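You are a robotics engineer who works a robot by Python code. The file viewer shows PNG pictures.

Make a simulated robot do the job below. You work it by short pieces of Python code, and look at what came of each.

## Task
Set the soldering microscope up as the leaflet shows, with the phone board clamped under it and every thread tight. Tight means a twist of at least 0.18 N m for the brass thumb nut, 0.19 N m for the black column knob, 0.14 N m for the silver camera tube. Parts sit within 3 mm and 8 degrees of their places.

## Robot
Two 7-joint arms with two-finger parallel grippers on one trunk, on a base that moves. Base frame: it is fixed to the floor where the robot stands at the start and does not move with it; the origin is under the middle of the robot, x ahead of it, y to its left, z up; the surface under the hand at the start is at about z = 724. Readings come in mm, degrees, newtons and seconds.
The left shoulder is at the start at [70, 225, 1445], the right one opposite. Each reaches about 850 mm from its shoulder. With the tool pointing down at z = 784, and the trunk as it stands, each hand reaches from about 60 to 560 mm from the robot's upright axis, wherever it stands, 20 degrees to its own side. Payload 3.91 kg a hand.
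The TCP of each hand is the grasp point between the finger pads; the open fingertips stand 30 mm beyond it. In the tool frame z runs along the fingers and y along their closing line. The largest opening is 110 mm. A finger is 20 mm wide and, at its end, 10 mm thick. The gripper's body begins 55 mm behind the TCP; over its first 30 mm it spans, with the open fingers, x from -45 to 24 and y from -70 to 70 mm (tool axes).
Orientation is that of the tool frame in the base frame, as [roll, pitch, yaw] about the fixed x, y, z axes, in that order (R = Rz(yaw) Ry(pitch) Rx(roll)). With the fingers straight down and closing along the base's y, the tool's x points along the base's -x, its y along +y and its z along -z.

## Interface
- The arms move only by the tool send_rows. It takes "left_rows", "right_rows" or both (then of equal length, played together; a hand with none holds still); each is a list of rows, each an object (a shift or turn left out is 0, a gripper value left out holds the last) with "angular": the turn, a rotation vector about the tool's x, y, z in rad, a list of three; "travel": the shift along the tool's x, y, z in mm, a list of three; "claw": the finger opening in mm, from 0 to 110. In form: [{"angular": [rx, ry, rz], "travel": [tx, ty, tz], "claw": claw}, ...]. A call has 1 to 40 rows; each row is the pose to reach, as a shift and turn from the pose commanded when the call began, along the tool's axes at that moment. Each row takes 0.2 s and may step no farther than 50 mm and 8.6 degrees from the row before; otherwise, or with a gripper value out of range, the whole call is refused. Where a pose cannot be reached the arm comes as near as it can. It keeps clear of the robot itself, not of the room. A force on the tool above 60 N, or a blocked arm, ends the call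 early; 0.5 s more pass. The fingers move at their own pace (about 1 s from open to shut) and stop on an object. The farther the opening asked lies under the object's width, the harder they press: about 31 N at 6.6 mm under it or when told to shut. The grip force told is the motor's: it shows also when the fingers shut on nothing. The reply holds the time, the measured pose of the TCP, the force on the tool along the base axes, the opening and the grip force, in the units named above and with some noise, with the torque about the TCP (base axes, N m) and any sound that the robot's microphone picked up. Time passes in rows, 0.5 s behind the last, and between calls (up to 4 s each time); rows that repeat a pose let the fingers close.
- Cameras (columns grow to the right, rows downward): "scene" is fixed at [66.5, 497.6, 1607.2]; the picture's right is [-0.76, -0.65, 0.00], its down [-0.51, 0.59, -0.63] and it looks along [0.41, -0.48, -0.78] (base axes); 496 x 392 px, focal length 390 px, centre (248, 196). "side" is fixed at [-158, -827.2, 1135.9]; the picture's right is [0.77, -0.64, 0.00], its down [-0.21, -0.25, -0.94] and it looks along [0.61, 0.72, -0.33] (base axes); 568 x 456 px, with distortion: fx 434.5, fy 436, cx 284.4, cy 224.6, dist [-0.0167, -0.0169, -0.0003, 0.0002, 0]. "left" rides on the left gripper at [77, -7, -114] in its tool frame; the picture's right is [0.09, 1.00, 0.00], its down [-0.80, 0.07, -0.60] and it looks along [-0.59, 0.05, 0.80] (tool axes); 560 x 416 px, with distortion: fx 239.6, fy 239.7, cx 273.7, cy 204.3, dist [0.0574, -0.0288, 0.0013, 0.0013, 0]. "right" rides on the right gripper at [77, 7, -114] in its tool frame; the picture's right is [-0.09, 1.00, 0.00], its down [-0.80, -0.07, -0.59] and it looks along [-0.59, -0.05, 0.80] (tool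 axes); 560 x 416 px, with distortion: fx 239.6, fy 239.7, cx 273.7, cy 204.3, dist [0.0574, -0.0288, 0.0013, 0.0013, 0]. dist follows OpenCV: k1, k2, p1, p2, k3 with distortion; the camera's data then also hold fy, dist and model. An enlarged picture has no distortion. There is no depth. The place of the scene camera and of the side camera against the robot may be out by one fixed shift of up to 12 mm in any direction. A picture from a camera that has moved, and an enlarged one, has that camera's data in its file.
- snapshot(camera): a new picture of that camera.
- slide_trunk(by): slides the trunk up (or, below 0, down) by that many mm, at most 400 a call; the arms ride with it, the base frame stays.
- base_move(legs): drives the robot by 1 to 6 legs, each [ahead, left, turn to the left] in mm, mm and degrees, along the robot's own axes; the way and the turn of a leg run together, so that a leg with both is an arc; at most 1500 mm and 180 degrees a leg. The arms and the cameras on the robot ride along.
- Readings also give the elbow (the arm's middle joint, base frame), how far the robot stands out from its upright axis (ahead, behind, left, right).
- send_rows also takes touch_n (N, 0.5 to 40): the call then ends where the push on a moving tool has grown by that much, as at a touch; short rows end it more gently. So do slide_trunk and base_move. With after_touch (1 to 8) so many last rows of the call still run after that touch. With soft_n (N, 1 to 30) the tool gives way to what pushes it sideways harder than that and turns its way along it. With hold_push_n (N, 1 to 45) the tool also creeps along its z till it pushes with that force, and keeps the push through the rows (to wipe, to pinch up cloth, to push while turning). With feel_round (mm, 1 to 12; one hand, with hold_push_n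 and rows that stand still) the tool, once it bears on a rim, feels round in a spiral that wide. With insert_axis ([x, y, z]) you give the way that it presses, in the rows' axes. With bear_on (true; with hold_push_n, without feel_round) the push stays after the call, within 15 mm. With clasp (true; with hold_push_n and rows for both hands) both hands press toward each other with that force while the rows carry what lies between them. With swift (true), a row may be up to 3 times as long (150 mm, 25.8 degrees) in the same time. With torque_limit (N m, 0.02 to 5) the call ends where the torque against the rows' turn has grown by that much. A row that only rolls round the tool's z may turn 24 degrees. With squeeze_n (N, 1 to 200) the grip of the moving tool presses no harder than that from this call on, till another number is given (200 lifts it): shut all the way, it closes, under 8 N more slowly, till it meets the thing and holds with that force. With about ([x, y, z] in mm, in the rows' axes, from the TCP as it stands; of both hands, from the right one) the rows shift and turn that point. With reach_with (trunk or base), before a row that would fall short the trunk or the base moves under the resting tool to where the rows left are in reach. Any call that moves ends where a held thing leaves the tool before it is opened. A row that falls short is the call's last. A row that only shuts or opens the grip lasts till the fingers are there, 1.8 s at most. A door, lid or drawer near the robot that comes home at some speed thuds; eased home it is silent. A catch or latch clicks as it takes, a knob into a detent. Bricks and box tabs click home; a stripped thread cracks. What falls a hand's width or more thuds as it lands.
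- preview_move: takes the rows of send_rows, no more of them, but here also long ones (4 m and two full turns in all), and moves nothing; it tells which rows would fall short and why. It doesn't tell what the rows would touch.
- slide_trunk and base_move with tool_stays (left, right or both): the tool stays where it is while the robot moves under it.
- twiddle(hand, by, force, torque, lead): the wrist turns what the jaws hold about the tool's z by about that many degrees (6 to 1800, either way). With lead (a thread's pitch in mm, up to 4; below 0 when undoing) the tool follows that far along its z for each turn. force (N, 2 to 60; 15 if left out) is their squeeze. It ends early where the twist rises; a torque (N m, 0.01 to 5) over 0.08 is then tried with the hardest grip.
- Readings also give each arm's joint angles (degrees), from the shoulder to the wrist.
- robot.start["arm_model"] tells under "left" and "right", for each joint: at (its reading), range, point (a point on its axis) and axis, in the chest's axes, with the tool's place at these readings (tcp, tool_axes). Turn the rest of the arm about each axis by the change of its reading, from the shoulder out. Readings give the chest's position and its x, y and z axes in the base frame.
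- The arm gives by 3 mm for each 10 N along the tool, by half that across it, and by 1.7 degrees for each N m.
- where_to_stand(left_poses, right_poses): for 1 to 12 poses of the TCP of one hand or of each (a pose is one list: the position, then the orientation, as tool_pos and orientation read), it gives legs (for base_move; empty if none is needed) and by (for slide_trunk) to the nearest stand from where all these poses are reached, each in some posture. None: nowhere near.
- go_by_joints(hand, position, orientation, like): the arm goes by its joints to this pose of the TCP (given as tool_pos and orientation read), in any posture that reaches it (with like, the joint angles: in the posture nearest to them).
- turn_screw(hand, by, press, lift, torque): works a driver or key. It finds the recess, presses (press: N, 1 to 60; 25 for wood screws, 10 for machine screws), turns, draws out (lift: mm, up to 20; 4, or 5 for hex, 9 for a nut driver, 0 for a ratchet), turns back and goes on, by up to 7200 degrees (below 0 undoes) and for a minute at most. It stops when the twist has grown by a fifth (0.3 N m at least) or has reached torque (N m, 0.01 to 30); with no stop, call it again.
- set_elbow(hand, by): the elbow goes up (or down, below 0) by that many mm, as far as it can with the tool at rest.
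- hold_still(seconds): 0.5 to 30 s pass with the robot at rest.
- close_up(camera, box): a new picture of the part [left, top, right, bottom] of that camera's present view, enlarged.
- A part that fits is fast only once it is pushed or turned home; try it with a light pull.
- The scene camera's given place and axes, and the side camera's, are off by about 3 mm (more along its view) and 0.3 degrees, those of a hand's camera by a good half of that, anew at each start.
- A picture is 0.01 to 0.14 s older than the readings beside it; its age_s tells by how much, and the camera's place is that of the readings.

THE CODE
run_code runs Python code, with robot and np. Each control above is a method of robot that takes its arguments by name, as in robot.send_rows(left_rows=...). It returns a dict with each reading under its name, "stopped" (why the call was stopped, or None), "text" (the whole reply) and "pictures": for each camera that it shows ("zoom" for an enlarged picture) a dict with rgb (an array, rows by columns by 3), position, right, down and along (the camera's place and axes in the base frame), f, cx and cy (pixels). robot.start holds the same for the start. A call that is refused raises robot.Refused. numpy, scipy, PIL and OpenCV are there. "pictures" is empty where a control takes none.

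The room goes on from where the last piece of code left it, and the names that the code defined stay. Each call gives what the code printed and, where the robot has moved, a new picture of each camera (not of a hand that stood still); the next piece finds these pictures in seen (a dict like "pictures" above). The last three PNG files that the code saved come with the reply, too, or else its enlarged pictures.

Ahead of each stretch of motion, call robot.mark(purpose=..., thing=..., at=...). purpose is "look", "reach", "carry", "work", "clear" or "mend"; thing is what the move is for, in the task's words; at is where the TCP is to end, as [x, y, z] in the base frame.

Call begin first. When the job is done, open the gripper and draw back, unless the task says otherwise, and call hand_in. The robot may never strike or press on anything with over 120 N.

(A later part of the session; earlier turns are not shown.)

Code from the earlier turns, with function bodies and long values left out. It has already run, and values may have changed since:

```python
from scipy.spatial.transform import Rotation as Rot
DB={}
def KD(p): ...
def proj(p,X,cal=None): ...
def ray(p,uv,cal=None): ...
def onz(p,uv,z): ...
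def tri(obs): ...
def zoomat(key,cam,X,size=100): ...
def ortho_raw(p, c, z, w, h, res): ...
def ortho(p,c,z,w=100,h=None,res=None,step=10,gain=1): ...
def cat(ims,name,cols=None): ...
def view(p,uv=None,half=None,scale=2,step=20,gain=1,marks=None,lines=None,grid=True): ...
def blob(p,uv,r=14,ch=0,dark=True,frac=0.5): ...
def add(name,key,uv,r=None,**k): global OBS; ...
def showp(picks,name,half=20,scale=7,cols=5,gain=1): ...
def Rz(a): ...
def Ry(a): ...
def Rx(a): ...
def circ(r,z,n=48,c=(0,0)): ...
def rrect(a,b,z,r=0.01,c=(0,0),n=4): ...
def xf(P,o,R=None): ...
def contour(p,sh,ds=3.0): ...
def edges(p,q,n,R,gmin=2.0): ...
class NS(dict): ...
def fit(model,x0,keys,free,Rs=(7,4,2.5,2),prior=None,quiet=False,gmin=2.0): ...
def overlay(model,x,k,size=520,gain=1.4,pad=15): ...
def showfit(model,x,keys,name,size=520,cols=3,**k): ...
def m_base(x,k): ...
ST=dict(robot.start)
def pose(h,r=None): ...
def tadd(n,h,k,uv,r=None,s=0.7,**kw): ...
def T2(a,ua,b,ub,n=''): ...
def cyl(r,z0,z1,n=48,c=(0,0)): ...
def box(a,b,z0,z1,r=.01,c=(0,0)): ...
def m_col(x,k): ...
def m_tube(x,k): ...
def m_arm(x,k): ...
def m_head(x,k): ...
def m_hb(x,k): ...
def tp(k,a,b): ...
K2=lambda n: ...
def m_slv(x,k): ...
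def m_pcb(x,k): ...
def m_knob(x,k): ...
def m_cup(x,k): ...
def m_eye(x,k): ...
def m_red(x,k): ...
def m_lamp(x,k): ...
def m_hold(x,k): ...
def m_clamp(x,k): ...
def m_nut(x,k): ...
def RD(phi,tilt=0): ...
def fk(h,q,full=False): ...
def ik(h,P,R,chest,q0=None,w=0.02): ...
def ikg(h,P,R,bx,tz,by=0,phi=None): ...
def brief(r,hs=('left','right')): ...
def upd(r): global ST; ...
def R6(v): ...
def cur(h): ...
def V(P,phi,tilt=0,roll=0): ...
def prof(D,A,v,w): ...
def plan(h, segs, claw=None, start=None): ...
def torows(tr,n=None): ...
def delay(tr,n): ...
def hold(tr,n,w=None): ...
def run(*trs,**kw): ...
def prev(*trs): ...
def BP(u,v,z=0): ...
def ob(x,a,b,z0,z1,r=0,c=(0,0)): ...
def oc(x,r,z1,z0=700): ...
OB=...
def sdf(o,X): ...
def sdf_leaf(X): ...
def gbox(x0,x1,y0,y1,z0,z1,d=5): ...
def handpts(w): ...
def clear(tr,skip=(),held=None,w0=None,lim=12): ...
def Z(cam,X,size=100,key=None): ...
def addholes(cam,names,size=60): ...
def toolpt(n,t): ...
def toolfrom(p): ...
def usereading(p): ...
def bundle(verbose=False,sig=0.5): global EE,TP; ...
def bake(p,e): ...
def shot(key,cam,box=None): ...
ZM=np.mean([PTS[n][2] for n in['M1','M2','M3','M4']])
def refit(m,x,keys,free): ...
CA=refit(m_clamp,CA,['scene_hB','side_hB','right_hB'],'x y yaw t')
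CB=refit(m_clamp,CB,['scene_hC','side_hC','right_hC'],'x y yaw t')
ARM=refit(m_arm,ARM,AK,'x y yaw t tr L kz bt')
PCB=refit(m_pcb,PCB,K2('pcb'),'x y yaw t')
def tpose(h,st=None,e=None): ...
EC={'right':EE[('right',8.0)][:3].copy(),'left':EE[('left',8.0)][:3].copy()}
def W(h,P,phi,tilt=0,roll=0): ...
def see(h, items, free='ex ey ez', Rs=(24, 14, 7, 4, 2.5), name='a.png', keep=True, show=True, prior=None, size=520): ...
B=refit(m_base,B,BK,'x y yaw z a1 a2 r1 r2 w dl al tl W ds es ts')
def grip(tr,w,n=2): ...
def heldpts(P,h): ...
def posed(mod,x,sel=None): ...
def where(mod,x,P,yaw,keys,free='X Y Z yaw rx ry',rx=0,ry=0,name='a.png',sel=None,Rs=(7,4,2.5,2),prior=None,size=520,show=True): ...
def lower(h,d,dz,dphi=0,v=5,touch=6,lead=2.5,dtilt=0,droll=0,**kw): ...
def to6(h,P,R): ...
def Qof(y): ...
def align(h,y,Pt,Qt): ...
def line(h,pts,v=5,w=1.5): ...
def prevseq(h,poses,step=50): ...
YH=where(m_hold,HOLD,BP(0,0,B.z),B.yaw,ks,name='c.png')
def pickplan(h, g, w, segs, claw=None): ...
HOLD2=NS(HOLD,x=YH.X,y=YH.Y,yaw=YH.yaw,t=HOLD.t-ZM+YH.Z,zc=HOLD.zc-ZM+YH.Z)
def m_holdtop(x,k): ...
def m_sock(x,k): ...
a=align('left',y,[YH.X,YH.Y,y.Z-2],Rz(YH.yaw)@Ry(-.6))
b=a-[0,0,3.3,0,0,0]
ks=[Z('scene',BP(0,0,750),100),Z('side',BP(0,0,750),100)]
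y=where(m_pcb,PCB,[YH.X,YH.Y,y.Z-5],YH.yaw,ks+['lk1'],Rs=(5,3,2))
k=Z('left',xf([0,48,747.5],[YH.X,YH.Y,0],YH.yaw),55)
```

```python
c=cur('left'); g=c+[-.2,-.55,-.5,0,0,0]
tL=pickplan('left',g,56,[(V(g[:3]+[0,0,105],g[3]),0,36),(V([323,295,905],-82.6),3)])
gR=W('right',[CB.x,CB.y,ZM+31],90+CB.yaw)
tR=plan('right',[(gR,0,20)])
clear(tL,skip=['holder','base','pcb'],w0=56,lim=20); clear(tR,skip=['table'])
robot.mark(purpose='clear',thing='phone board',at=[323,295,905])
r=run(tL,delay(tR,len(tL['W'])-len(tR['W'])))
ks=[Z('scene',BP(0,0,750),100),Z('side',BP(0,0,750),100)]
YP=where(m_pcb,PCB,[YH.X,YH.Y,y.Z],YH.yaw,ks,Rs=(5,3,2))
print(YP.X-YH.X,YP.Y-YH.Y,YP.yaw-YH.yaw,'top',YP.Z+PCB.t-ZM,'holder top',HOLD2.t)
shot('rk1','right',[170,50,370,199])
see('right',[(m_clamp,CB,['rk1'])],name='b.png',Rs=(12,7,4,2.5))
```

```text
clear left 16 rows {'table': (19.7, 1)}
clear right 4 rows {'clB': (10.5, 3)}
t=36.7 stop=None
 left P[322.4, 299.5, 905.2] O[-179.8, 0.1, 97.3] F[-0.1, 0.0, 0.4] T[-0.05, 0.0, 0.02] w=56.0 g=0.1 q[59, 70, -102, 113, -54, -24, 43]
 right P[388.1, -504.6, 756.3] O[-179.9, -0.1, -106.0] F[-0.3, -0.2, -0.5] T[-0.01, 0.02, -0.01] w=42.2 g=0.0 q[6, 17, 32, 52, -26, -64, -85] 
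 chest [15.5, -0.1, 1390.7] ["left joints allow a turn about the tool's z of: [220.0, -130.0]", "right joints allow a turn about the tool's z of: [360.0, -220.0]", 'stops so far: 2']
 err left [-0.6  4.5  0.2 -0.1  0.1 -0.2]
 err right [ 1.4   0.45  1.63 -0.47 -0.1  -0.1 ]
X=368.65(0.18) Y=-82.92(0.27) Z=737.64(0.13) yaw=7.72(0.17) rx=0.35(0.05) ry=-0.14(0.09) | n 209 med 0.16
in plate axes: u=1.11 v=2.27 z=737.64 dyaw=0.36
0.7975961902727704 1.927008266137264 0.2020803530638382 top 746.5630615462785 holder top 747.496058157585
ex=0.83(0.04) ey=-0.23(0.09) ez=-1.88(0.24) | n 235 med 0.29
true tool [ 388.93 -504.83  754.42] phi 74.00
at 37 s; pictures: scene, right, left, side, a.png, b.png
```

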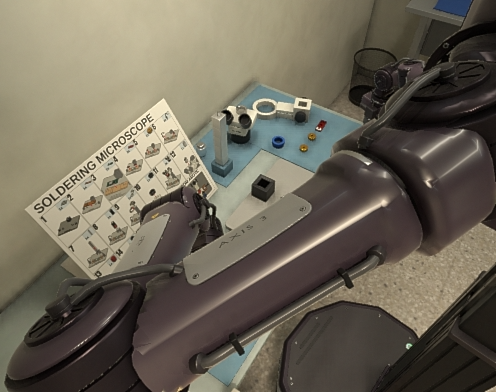

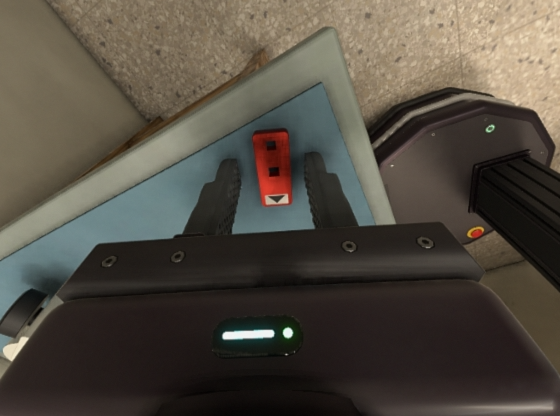

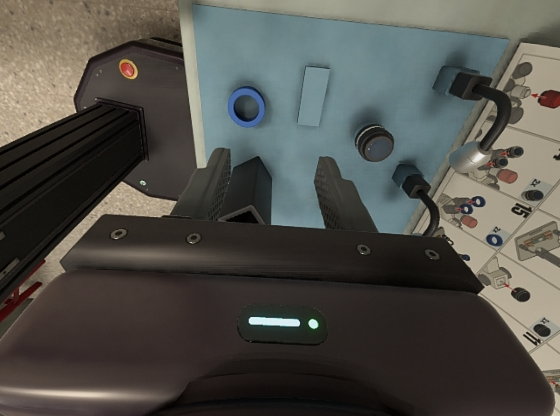

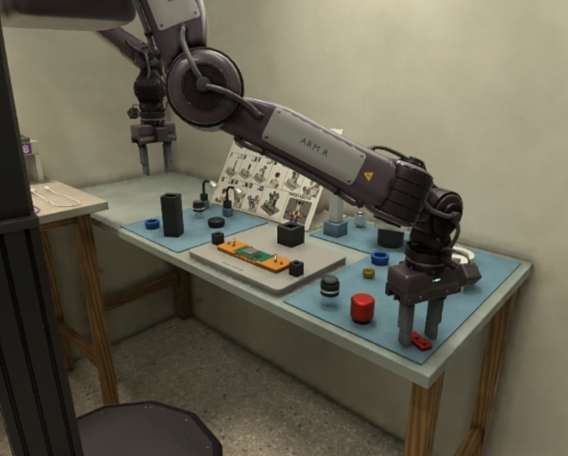

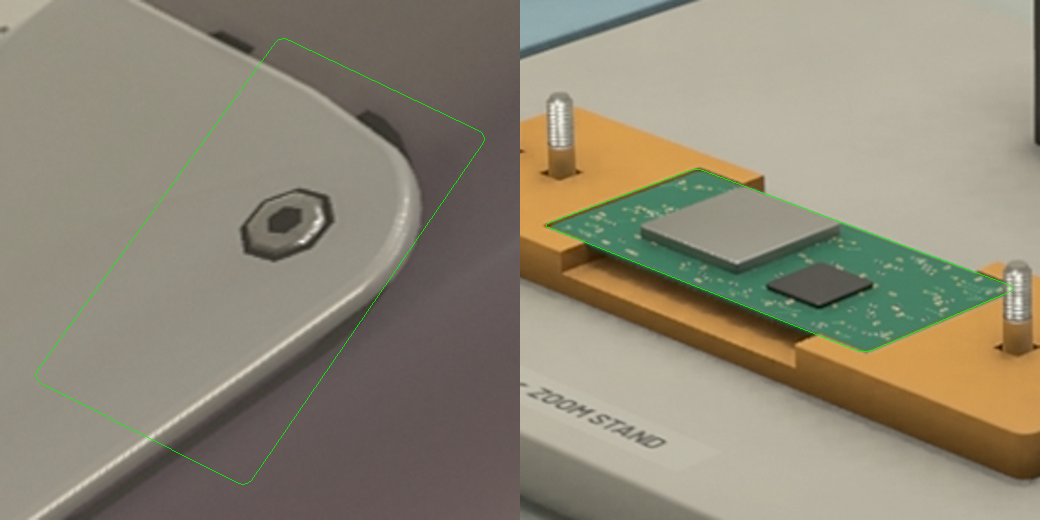

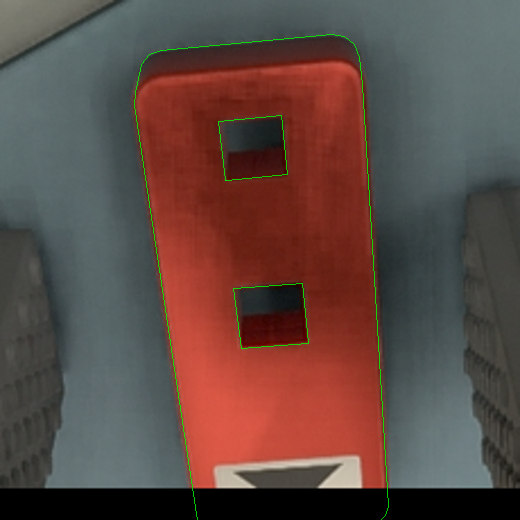

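```python
del OB['pcb']; OB['pad']=ob(PCB,22,72,700,730)
g=W('right',[CB.x,CB.y,ZM+30.9],90+CB.yaw)
HP=gbox(-27,27,-11,11,23.5,30.9)
EC['right']=np.array([0,0,-.7])
tg=W('right',BP(0,68.2,799.5),B.yaw-90)
t=pickplan('right',g,10,[(g+[0,0,66,0,0,0],0,30),(V([tg[0],tg[1],820],tg[3]),2),(tg,2.5,15)])
clear(t,skip=['clB','table'],held=HP,w0=22); prev(t)
robot.mark(purpose='carry',thing='red clamp (left)',at=list(BP(0,68.2,778.5)))
r=run(t)
ks=[Z('side',BP(0,68,765),100)]
shot('rk1','right',[170,50,370,199]); shot('rk2','right',[150,0,410,222]); shot('rk0','right')
cat([view(DB['rk2'],scale=1.5,grid=False),view(DB[ks[0]],scale=1.5,grid=False,gain=1.4)],'a.png')
```

```text
clear right 27 rows {'studL': (4.8, 27), 'held:studL': (3.3, 27)}
27 rows: every row is in reach
t=44.3 stop=None
 right P[358.2, -17.0, 801.3] O[179.9, 0.0, 97.9] F[0.7, 0.0, -0.3] T[0.04, 0.04, 0.0] w=21.4 g=30.4 q[-7, -8, -34, 79, 39, -74, 78] 
 chest [14.2, 2.4, 1388.9] ["right joints allow a turn about the tool's z of: [0.0, -360.0]", 'stops so far: 2']
 err right [-0.9   0.67  1.1   0.54 -0.    0.1 ]
at 44 s; pictures: scene, right, side, a.png
```

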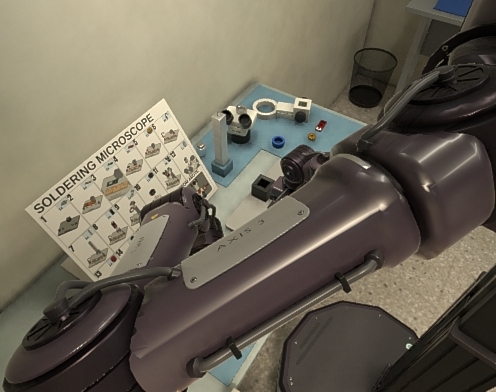

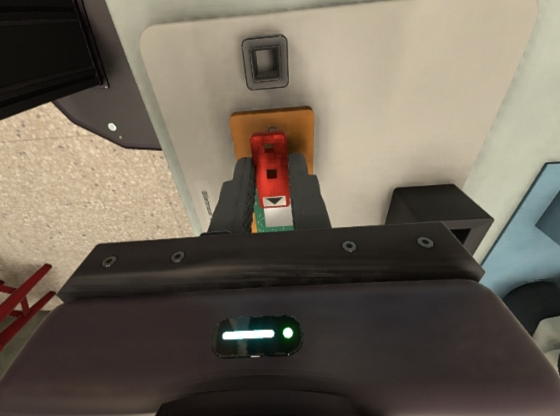

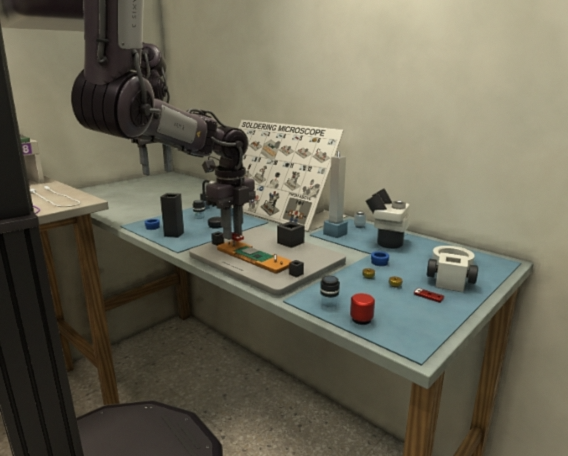

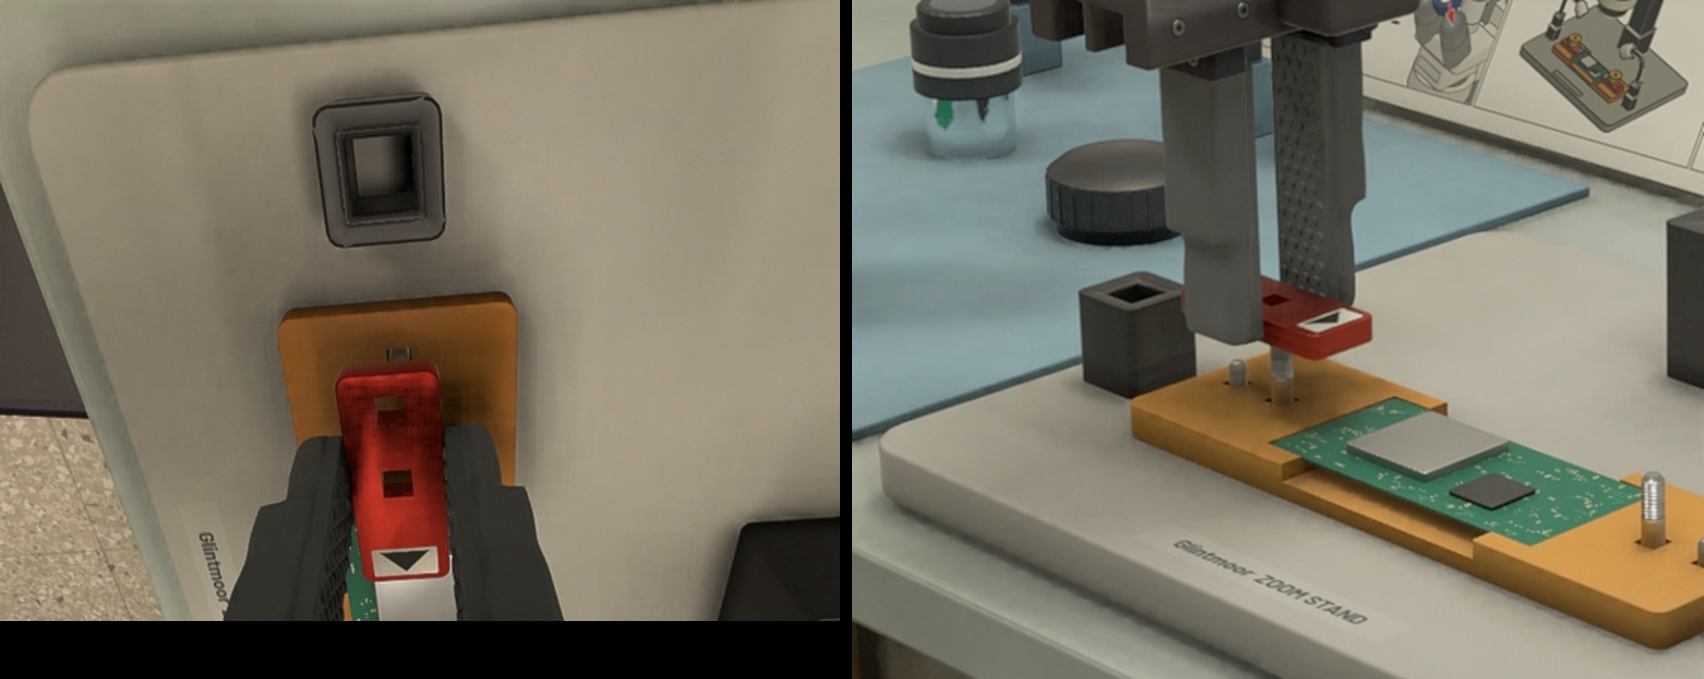

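```python
def m_lsock(s):
    return lambda x,k:[('hull',xf(box(x.w,x.w,x.z,x.tl,2,(0,s*x.al)),[x.x,x.y,0],x.yaw))]
def m_holdend(s):
    def m(x,k):
        return [('hull',xf(box(x.a,x.b,B.z,x.t,3),[x.x,x.y,0],x.yaw),lambda X,q,p:((X[:,:2]-[x.x,x.y])@Rz(x.yaw)[:2,1])*s>70)]
    return m
shot('rk2','right',[205,20,335,160]); shot('rk3','right',[370,160,500,240])
see('right',[(m_lsock(1),B,['rk2']),(m_holdend(1),HOLD2,['rk2']),(lambda x,k:[(m_sock(x,k)[0]+(lambda X,q,p:q[:,1]<260,))],B,['rk3'])],free='ex ey ez rz',Rs=(12,7,4,2.5),name='b.png')
kc=Z('right',BP(0,68.2,774),70); bake(DB[kc],EE[('right',ST['time'])])
P,R=tpose('right')
y=where(m_clamp,CB,P+R@[0,0,30.9],B.yaw+180.5,[kc]+ks,Rs=(10,6,4,2.5),prior=dict(X=3,Y=3,Z=1,yaw=2,rx=1,ry=.5))
```

```text
ex=-1.33(0.01) ey=0.24(0.02) ez=-0.17(0.04) rz=-0.04(0.01) | n 828 med 0.56
true tool [356.87 -16.76 801.13] phi -82.14
X=356.91(0.02) Y=-15.91(0.05) Z=772.09(0.08) yaw=187.69(0.03) rx=-1.42(0.07) ry=0.11(0.19) | n 492 med 0.41
in plate axes: u=-1.95 v=70.24 z=772.09 dyaw=-179.67
at 44 s; pictures: b.png, a.png
```

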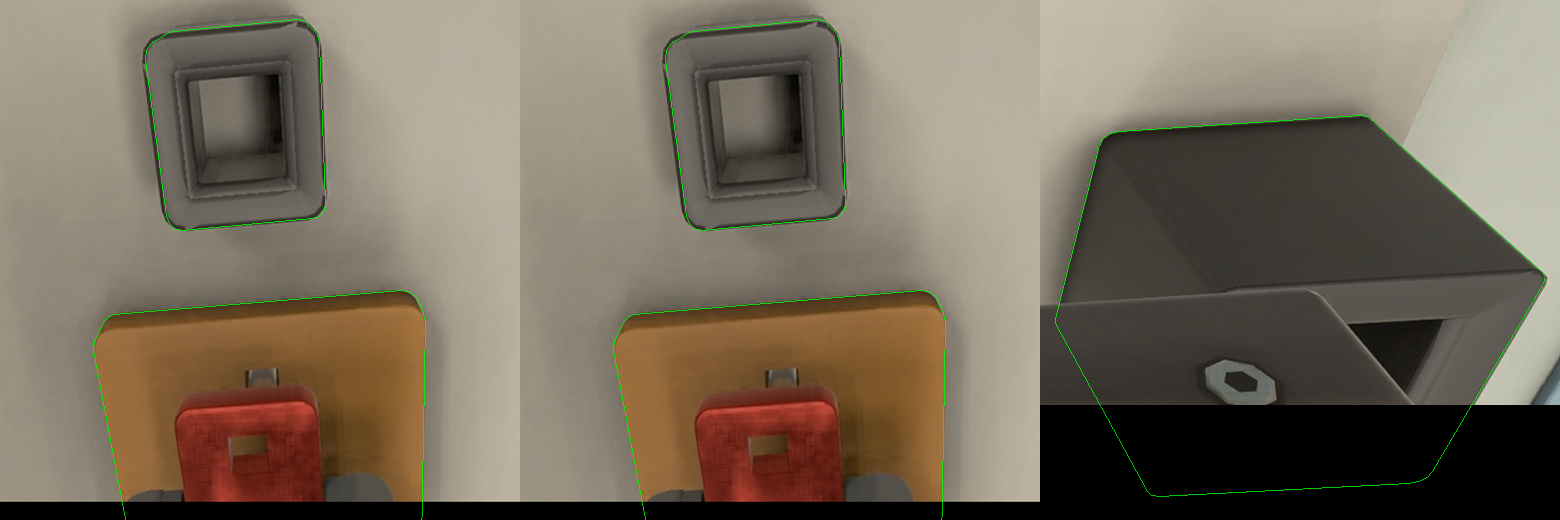

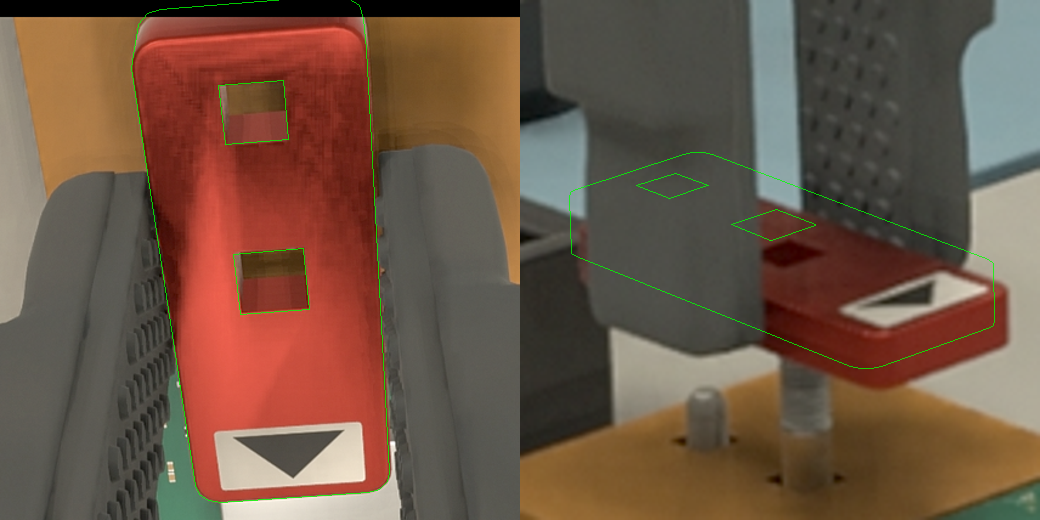

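```python
def fingers(h,k,half=70,scale=6,uv=None,extra=[]):
    P,R=tpose(h,DB[k]['st']); w=DB[k]['st'][h+'_grip_width']/2+1; p=DB[k]
    L=[proj(p,xf([[9.7,sg*w,0],[9.7,sg*w,30],[-9.7,sg*w,30],[-9.7,sg*w,0]],P,R)) for sg in(1,-1)]
    return view(p,proj(p,P+R@[0,0,25]),half,scale,50,1.6,lines=L+extra,grid=False)
def m_clamp2(x,k):
    T=lambda P:xf(P,[x.x,x.y,0],x.yaw); S=m_clamp(x,k)
    if k.startswith('side'):
        S=[S[0]+(lambda X,q,p:((X[:,:2]-[x.x,x.y])@Rz(x.yaw)[:2,1])*x.get('vis',1)>8,),S[1]]
    return S
ys=where(m_clamp2,CB,BP(-1.5,68.5,769.6),B.yaw+180.3,ks,free='X Y Z',Rs=(5,3,2),prior=dict(X=1,Y=1,Z=1),show=False)
y=where(m_clamp2,CB,[ys.X,ys.Y,ys.Z],B.yaw+180.3,[kc]+ks,free='X Y Z yaw rx',Rs=(8,5,3,2),prior=dict(X=3,Y=3,Z=.02,yaw=2,rx=1,ry=.5))
fingers('right',ks[0]).save('b.png')
```

```text
X=357.66(0.42) Y=-17.50(0.60) Z=769.15(0.29) | n 59 med 0.35
in plate axes: u=-1.41 v=68.56 z=769.15 dyaw=-179.70
X=356.89(0.01) Y=-15.84(0.06) Z=772.22(0.10) yaw=187.69(0.03) rx=-1.51(0.08) | n 465 med 0.34
in plate axes: u=-1.96 v=70.30 z=772.22 dyaw=-179.67
at 44 s; pictures: a.png, b.png
```

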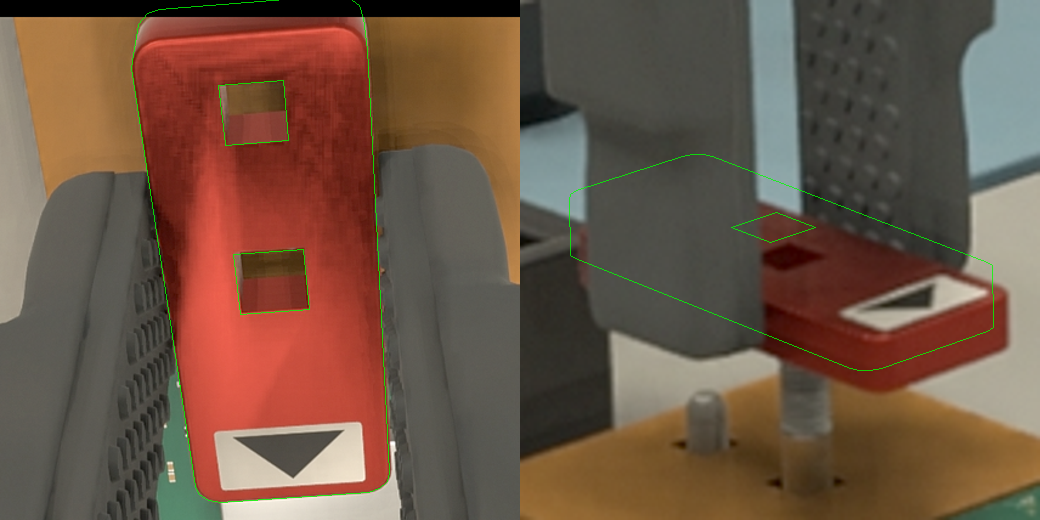

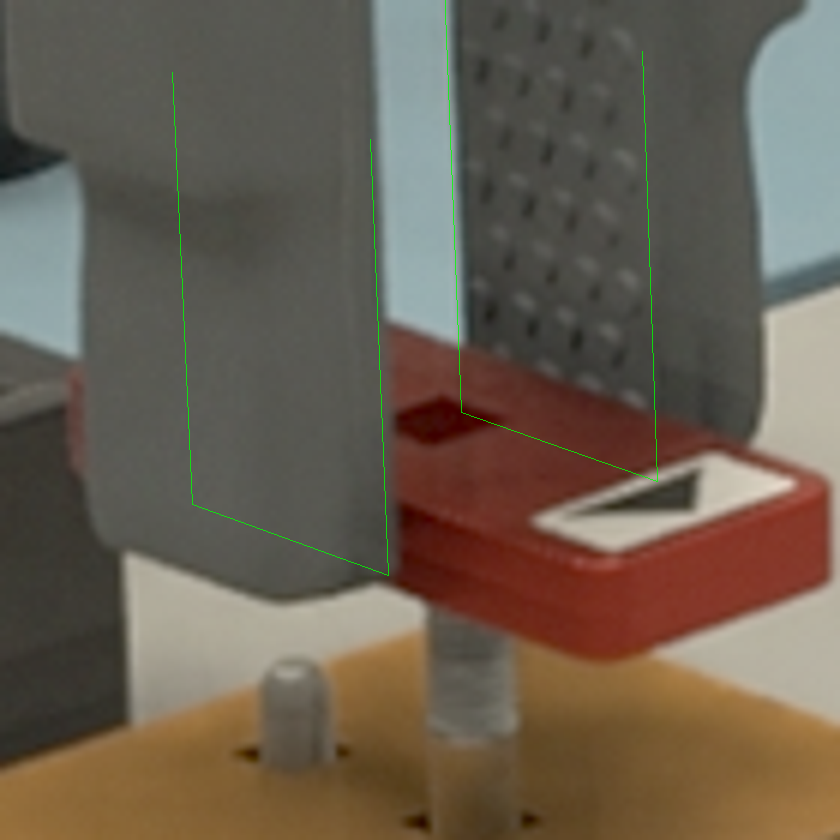

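```python
def where2(mod,x,P,yaw,keys,dims,free='X Y Z yaw rx',rx=0,ry=0,name='a.png',Rs=(7,4,2.5,2),prior=None,size=520,show=True,sel=None):
    dims=dims.split()
    def m(y,k): return posed(mod,NS(x,**{d:y[d] for d in dims}),sel)(y,k)
    y=fit(m,dict(X=P[0],Y=P[1],Z=P[2],yaw=yaw,rx=rx,ry=ry,**{d:x[d] for d in dims}),keys,free+' '+' '.join(dims),Rs=Rs,prior=prior or dict(X=3,Y=3,Z=3,yaw=2,rx=1,ry=1))
    if show: showfit(m,y,keys,name,size)
    q=(np.array([y.X,y.Y,0])-[B.x,B.y,0])@Rz(B.yaw); print('in plate axes: u=%.2f v=%.2f z=%.2f dyaw=%.2f'%(q[0],q[1],y.Z,(y.yaw-B.yaw+180)%360-180))
    return y
def m_clamp3(x,k):
    S=m_clamp2(x,k)
    if len(S)==3: S[2]=('loop',xf(rrect(x.h2,x.h2,x.t,c=(0,-x.d)),[x.x,x.y,0],x.yaw))
    return S
CB=NS(CB,d=18.05)
y0=where2(m_clamp3,CB,[357.2,-17.3,769.4],B.yaw+180.3,[kc],'a b c h1 h2 d',free='X Y yaw',Rs=(12,8,5,3,2),show=False)
CB2=NS(CB,**{d:y0[d] for d in 'a b c h1 h2 d'.split()})
y=where2(m_clamp3,CB2,[y0.X,y0.Y,y0.Z],y0.yaw,[kc]+ks,'a b c h1 h2 d',free='X Y Z yaw rx',Rs=(4,3,2))
```

```text
X=356.95(0.01) Y=-17.42(0.02) yaw=187.82(0.02) a=21.82(0.02) b=53.60(0.09) c=1.07(0.05) h1=6.97(0.03) h2=6.02(0.02) d=18.00(0.02) | n 455 med 0.16
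in plate axes: u=-2.10 v=68.72 z=769.40 dyaw=-179.54
X=356.96(0.01) Y=-17.57(0.09) Z=769.20(0.11) yaw=187.83(0.03) rx=0.21(0.24) a=21.85(0.02) b=53.60(0.10) c=1.03(0.07) h1=6.97(0.03) h2=6.03(0.02) d=18.00(0.03) | n 512 med 0.18
in plate axes: u=-2.11 v=68.58 z=769.20 dyaw=-179.53
at 44 s; pictures: a.png
```

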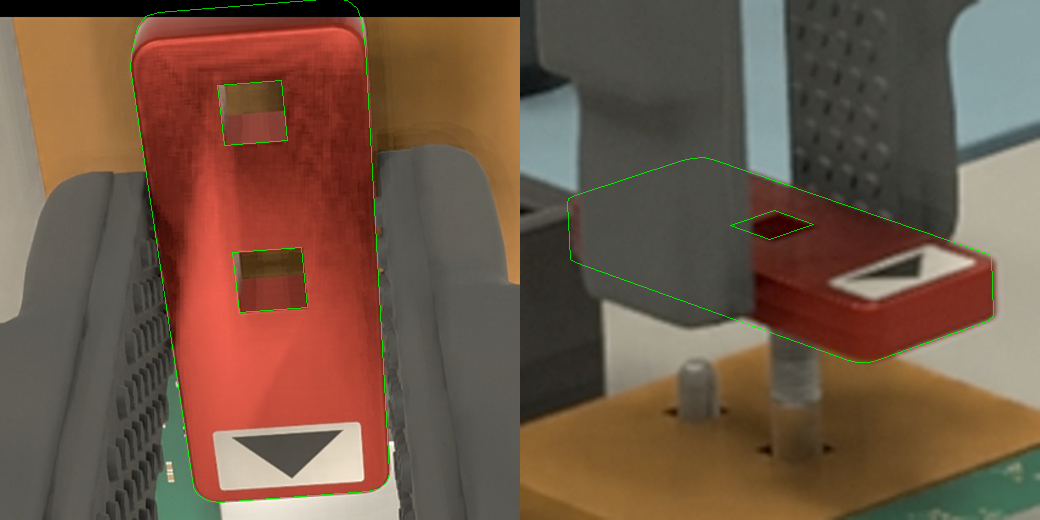

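```python
CB2=NS(CB,**{d:y[d] for d in 'a b c h1 h2 d'.split()})
ZH=HOLD2.t
a=align('right',y,BP(0,68.15,y.Z-1.5),Rz(B.yaw+180)); b=a-[0,0,y.Z-1.5-ZH,0,0,0]
r=run(line('right',[a,b],v=4.5),touch_n=8)
def chk_clampL(z):
    global ks,kc
    ks=[Z('side',BP(0,68,755),100)]
    shot('rk2','right',[205,5,345,160])
    see('right',[(m_lsock(1),B,['rk2']),(m_holdend(1),HOLD2,['rk2'])],free='ex ey',Rs=(12,7,4,2.5),name='b.png')
    kc=Z('right',BP(0,72,z+4),75); bake(DB[kc],EE[('right',ST['time'])])
    return where(m_clamp3,CB2,BP(0,68.2,z),B.yaw+180,[kc]+ks,Rs=(10,6,4,2.5),free='X Y Z yaw rx')
y=chk_clampL(y.Z-(801.3-r['right_tool_pos'][2]))
```

```text
t=46.0 stop=stopped in row 6 (right hand): the force on the tool changed by as much as was asked; the commanded pose now lies on the row's line, as far along as the tool got
 right P[358.2, -16.0, 785.8] O[179.9, -0.5, 97.1] F[-0.3, -0.8, -0.6] T[-0.01, 0.0, 0.01] w=21.4 g=30.7 q[-7, -8, -32, 76, 32, -72, 83] 
 chest [14.6, 2.2, 1389.1] ["right joints allow a turn about the tool's z of: [0.0, -360.0]", 'stops so far: 2', "stopped in row 6 (right hand): the force on the tool changed by as much as was asked; the commanded pose now lies on the row's line, as far along as the tool got"]
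 err right [-2.17  1.29  6.2  -0.33 -0.29 -0.  ]
ex=0.08(0.01) ey=-0.41(0.01) | n 608 med 0.45
true tool [358.28 -16.41 785.63] phi -82.90
X=358.32(0.01) Y=-16.62(0.04) Z=754.28(0.08) yaw=186.93(0.04) rx=-0.70(0.09) | n 534 med 0.45
in plate axes: u=-0.64 v=69.34 z=754.28 dyaw=179.57
at 46 s; pictures: scene, right, side, b.png, a.png
```

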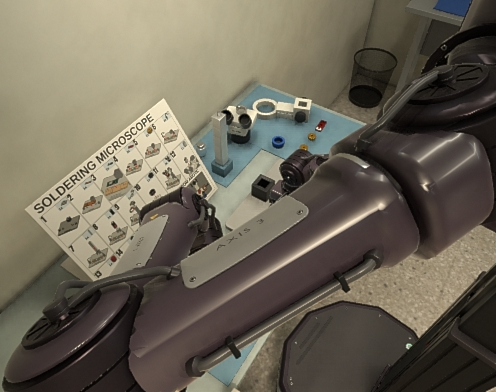

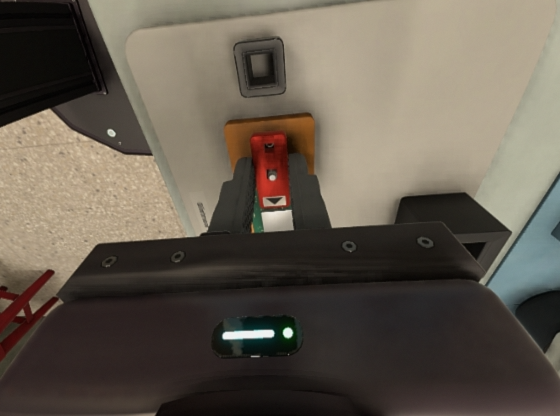

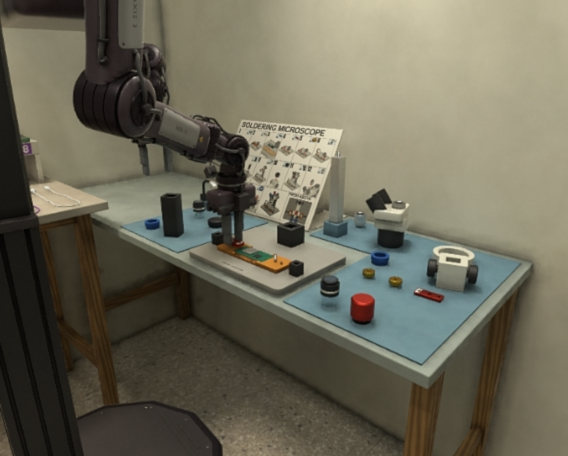

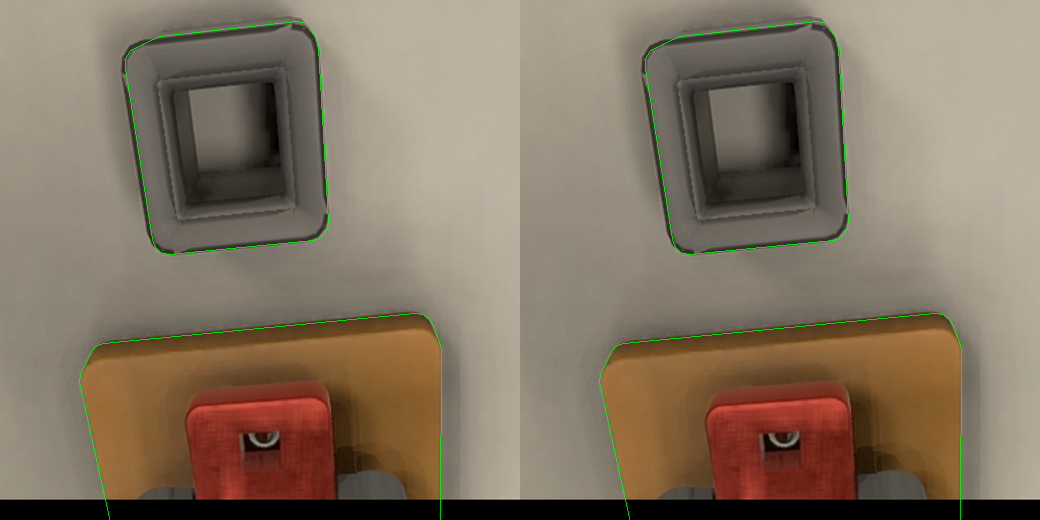

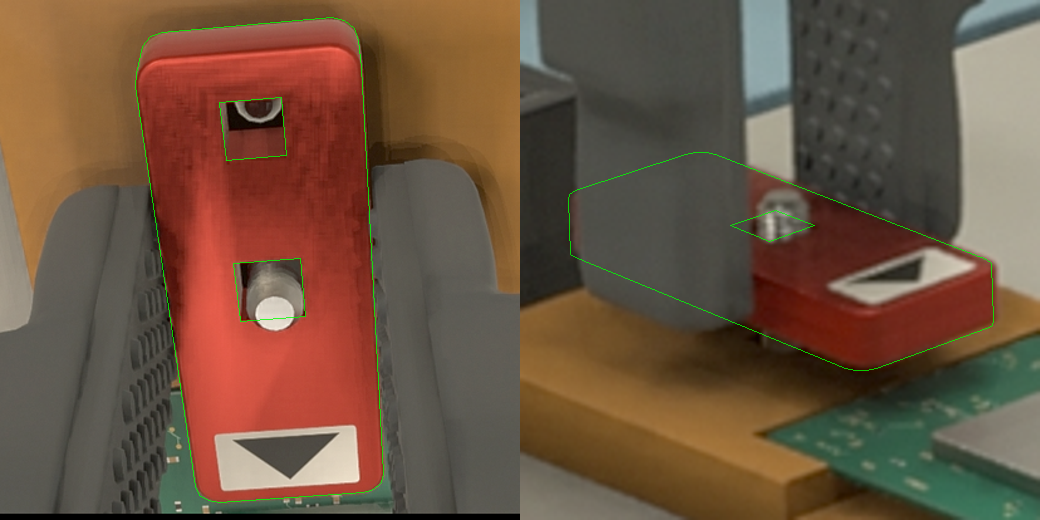

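```python
c=cur('right'); d=Rz(B.yaw)@[.6,-.9,0]
a=c+np.r_[d[:2],0,.3,0,0]; b=a-[0,0,754.0-ZH+.2,0,0,0]
r=run(line('right',[a,b],v=2.4),touch_n=12)
y=chk_clampL(754.0-(785.8-r['right_tool_pos'][2]))
```

```text
t=47.3 stop=None
 right P[358.7, -18.1, 779.2] O[-180.0, -0.5, 97.5] F[-0.3, -0.2, 1.9] T[-0.05, 0.07, -0.04] w=21.4 g=31.0 q[-6, -8, -31, 75, 31, -70, 83] 
 chest [13.9, 2.5, 1389.2] ["right joints allow a turn about the tool's z of: [0.0, -360.0]", 'stops so far: 2']
 err right [-0.21 -1.28  0.1   0.1  -0.   -0.1 ]
ex=0.15(0.01) ey=0.93(0.01) | n 630 med 0.50
true tool [358.85 -17.17 779.03] phi -82.50
X=358.87(0.01) Y=-17.62(0.05) Z=747.28(0.08) yaw=187.36(0.04) rx=-0.44(0.11) | n 488 med 0.41
in plate axes: u=-0.22 v=68.28 z=747.28 dyaw=-180.00
at 47 s; pictures: scene, right, side, b.png, a.png
```

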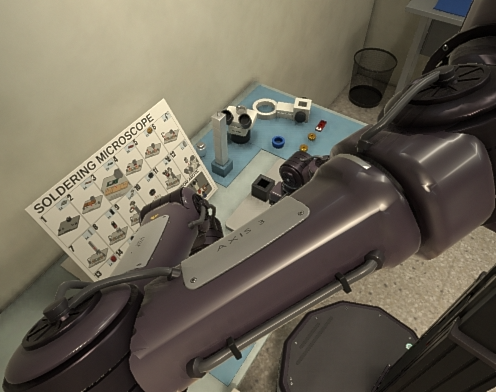

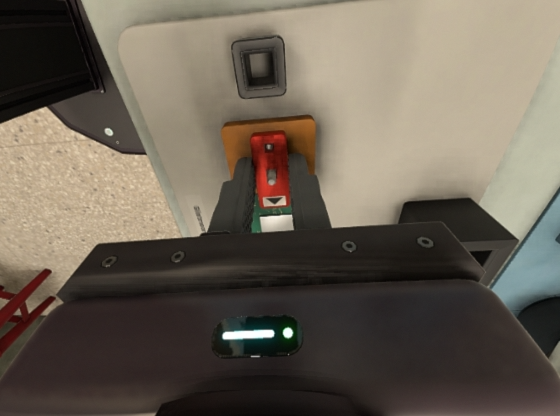

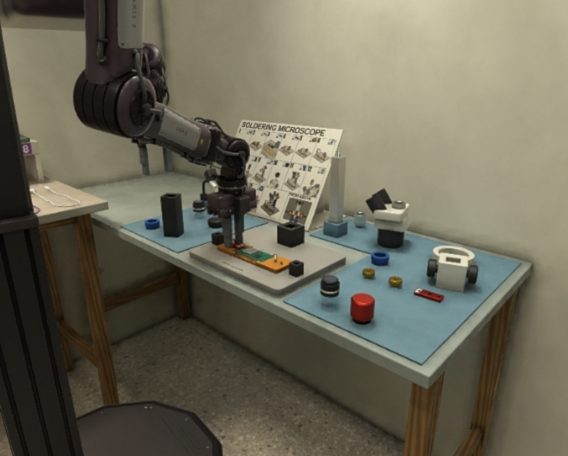

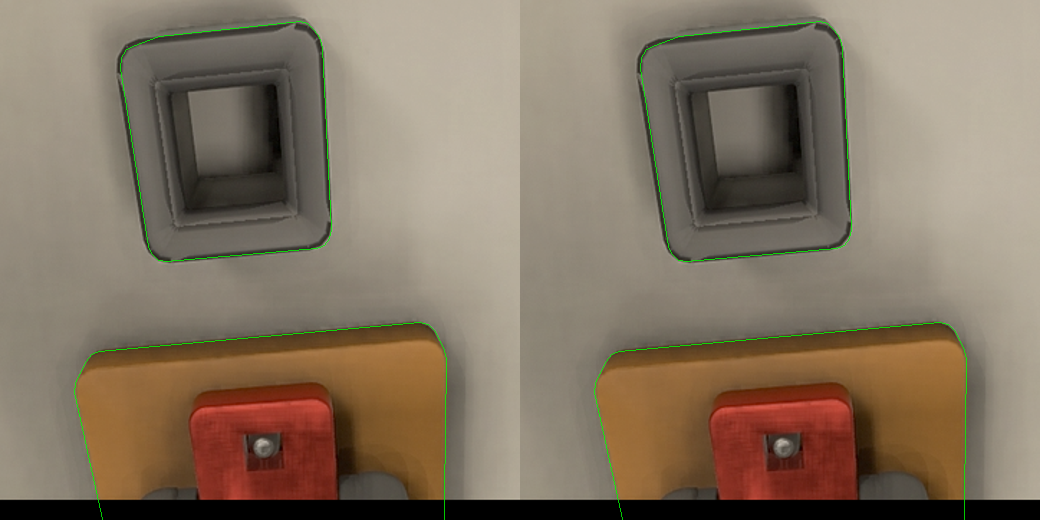

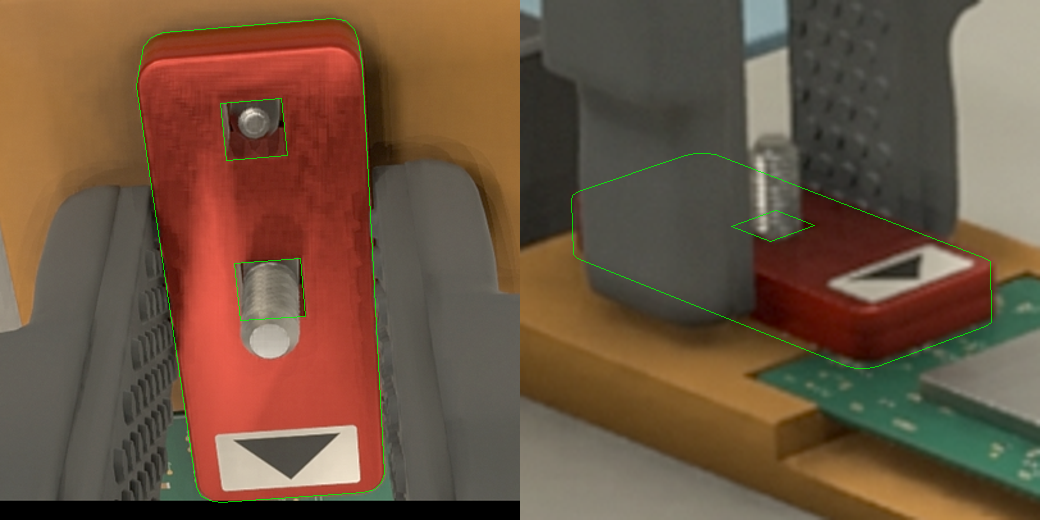

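```python
def PO(P,phi,tilt=0): return [float(v) for v in P]+[float(v) for v in Rot.from_matrix(RD(phi,tilt)).as_euler('xyz',degrees=True)]
Rp=[PO([536,-433,754],-78.5),PO(BP(0,-68,779),-82.6),PO([513,-300,758],-60),PO([524,-361,758],-60),PO(BP(0,68,790),-40)]
Lp=[PO([514,251,785],-82.6),PO([499.5,365,785],-82.6),PO(BP(0,128,800),-82.6),PO(BP(0,-128,800),-82.6)]
for a,b in[(Lp,Rp),(Lp[:3],Rp),(Lp,Rp+[PO([651,-69,915],7),PO([668,-403,765],-62),PO([703,-212,825],-67)]),(None,[PO([745.5,-74,770],-60)])]:
    print(robot.where_to_stand(left_poses=a,right_poses=b)['text'] if a else robot.where_to_stand(right_poses=b)['text'])
print(ST['left_elbow'],ST['right_elbow'],ST['stands out'])
```

```text
legs: [[0.0, -75.0, 0.0]]
by: -200.0
legs: [[75.0, -75.0, 0.0]]
by: -100.0
legs: [[75.0, -75.0, 0.0]]
by: -300.0
legs: [[225.0, 0.0, 0.0]]
by: -200.0
[182.7, 501.0, 1326.1] [62.2, -171.7, 1094.4] [407.0, 265.0, 574.0, 285.0]
at 47 s; pictures: scene, side
```

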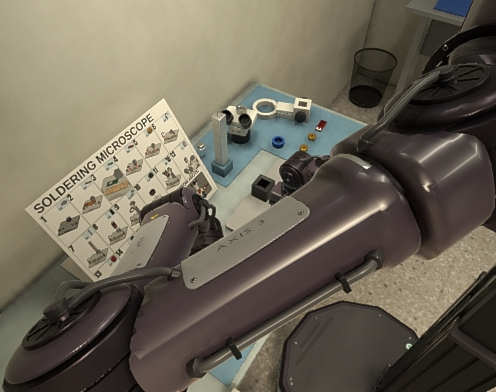

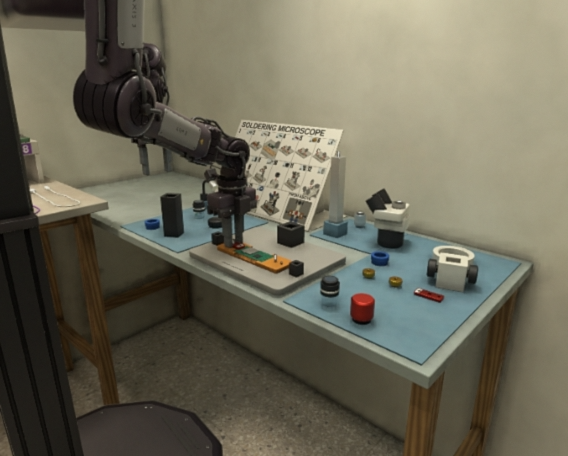

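```python
OB['clB']=ob(B,22,54,700,755,2,(0,67))
c=cur('right')
t=plan('right',[(V(c[:3]+[0,0,50],c[3]),0,28),(V([371,-363,830],CA.yaw-90),2)])
t=grip(t,42,1); clear(t,skip=['holder','base','clB','studL'],w0=42,lim=20)
# what the ride sweeps
for h,p0 in[('right',t['X'][-1]),('left',cur('left'))]:
    clear(dict(h=h,X=np.array([p0+np.r_[165*f,-70*f,0,0,0,0] for f in np.linspace(0,1,12)]),W=[None]*11),lim=40,w0=56)
robot.mark(purpose='clear',thing='red clamp (left)',at=[371,-363,830])
r=run(t)
robot.mark(purpose='reach',thing='red clamp (right)',at=[536,-433,830])
r=upd(robot.base_move(legs=[[165,-70,0]])); brief(r); print(r['robot x, y, heading'])
```

```text
clear right 14 rows {}
clear right 11 rows {'eyeR': (34.3, 1), 'red': (34.0, 1), 'armB': (21.3, 11)}
clear left 11 rows {}
t=51.5 stop=None
 right P[370.8, -364.1, 829.2] O[180.0, 0.2, 101.0] F[-0.8, 0.3, -0.1] T[0.01, 0.0, -0.01] w=42.2 g=0.0 q[-9, -5, 25, 92, 7, -82, 46] 
 chest [14.7, 1.3, 1388.9] ["right joints allow a turn about the tool's z of: [90.0, -340.0]", 'stops so far: 2']
 err right [-0.2  -1.1  -0.8  -0.53  0.2  -0.  ]
t=53.7 stop=None
 left P[487.3, 227.1, 905.5] O[-179.6, 0.1, 97.4] F[0.1, 0.2, -0.8] T[-0.04, 0.01, -0.02] w=56.0 g=0.1 q[59, 70, -102, 113, -54, -24, 43]
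 right P[538.5, -436.6, 830.9] O[180.0, 0.2, 101.7] F[-0.8, 1.0, 0.1] T[0.02, -0.04, 0.01] w=42.2 g=0.0 q[-9, -5, 25, 92, 7, -82, 46] 
 chest [180.2, -70.9, 1388.8] ['stops so far: 2']
[175.1, -69.6, -0.0]
at 54 s; pictures: scene, right, left, side
```

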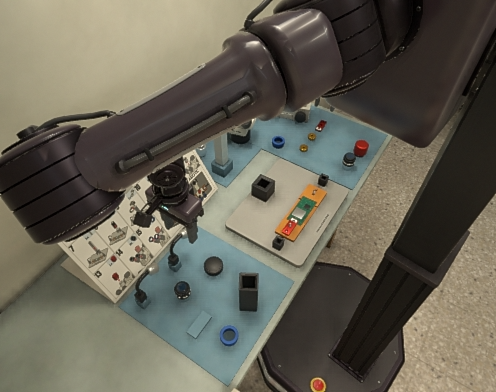

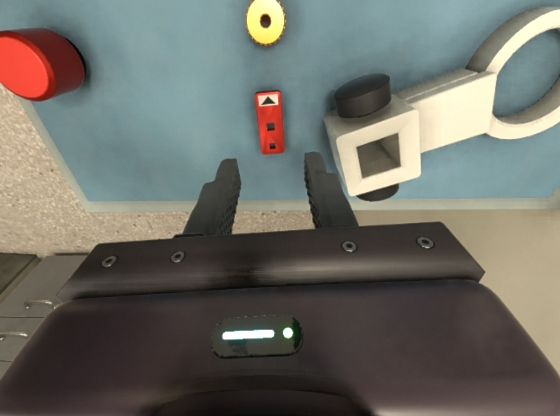

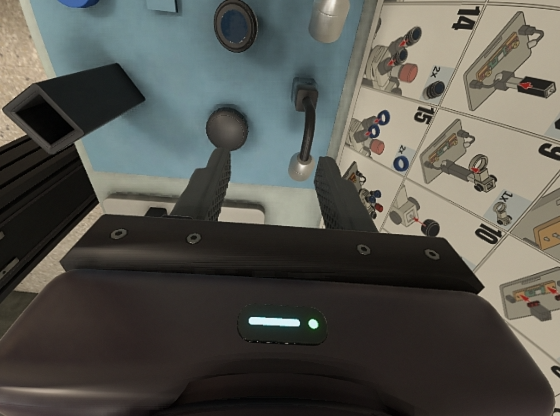

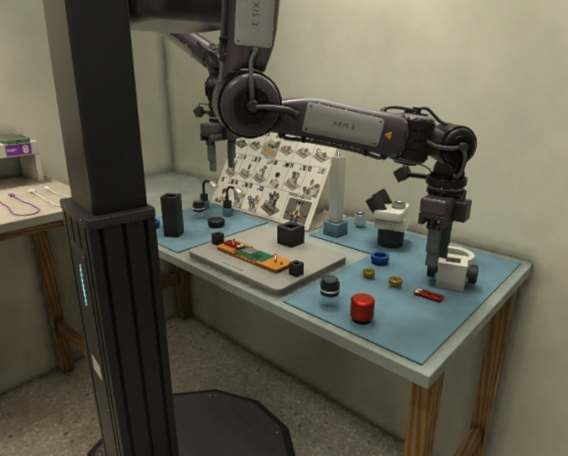

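```python
ks=[Z('scene',BP(0,0,750),100),Z('side',BP(0,0,750),100)]
YP=where(lambda x,k:[m_pcb(x,k)[0]+(lambda X,q,p:((X[:,:2]-[x.x,x.y])@Rz(x.yaw)[:2,1])<38,)],PCB,[YH.X,YH.Y,738.2],YH.yaw,ks,Rs=(5,3,2),size=700)
print(YP.X-YH.X,YP.Y-YH.Y,YP.yaw-YH.yaw,'top',YP.Z+PCB.t-ZM,'holder top',HOLD2.t)
CA2=NS(CA,**{d:CB2[d] for d in 'a b c h1 h2 d'.split()})
shot('rk1','right',[210,0,340,160]); shot('rk2','right',[320,60,510,201])
def m_armtop(x,k): S=m_arm(x,k); return [S[0],S[2]]
EC['right']=np.zeros(3)
see('right',[(m_clamp3,CA2,['rk1']),(m_armtop,ARM,['rk2'])],free='ex ey ez',Rs=(12,7,4,2.5),name='b.png')
```

```text
X=367.85(0.05) Y=-85.38(0.07) Z=738.33(0.06) yaw=7.26(0.10) rx=-0.37(0.08) ry=-0.07(0.11) | n 278 med 0.17
in plate axes: u=-0.00 v=-0.07 z=738.33 dyaw=-0.10
-0.0072381908842089615 -0.529052514734218 -0.2540067470779608 top 747.2594043617557 holder top 747.496058157585
ex=-0.64(0.03) ey=-0.65(0.03) ez=-1.89(0.06) | n 625 med 0.30
true tool [ 537.86 -437.25  829.01] phi -78.30
at 54 s; pictures: a.png, b.png
```

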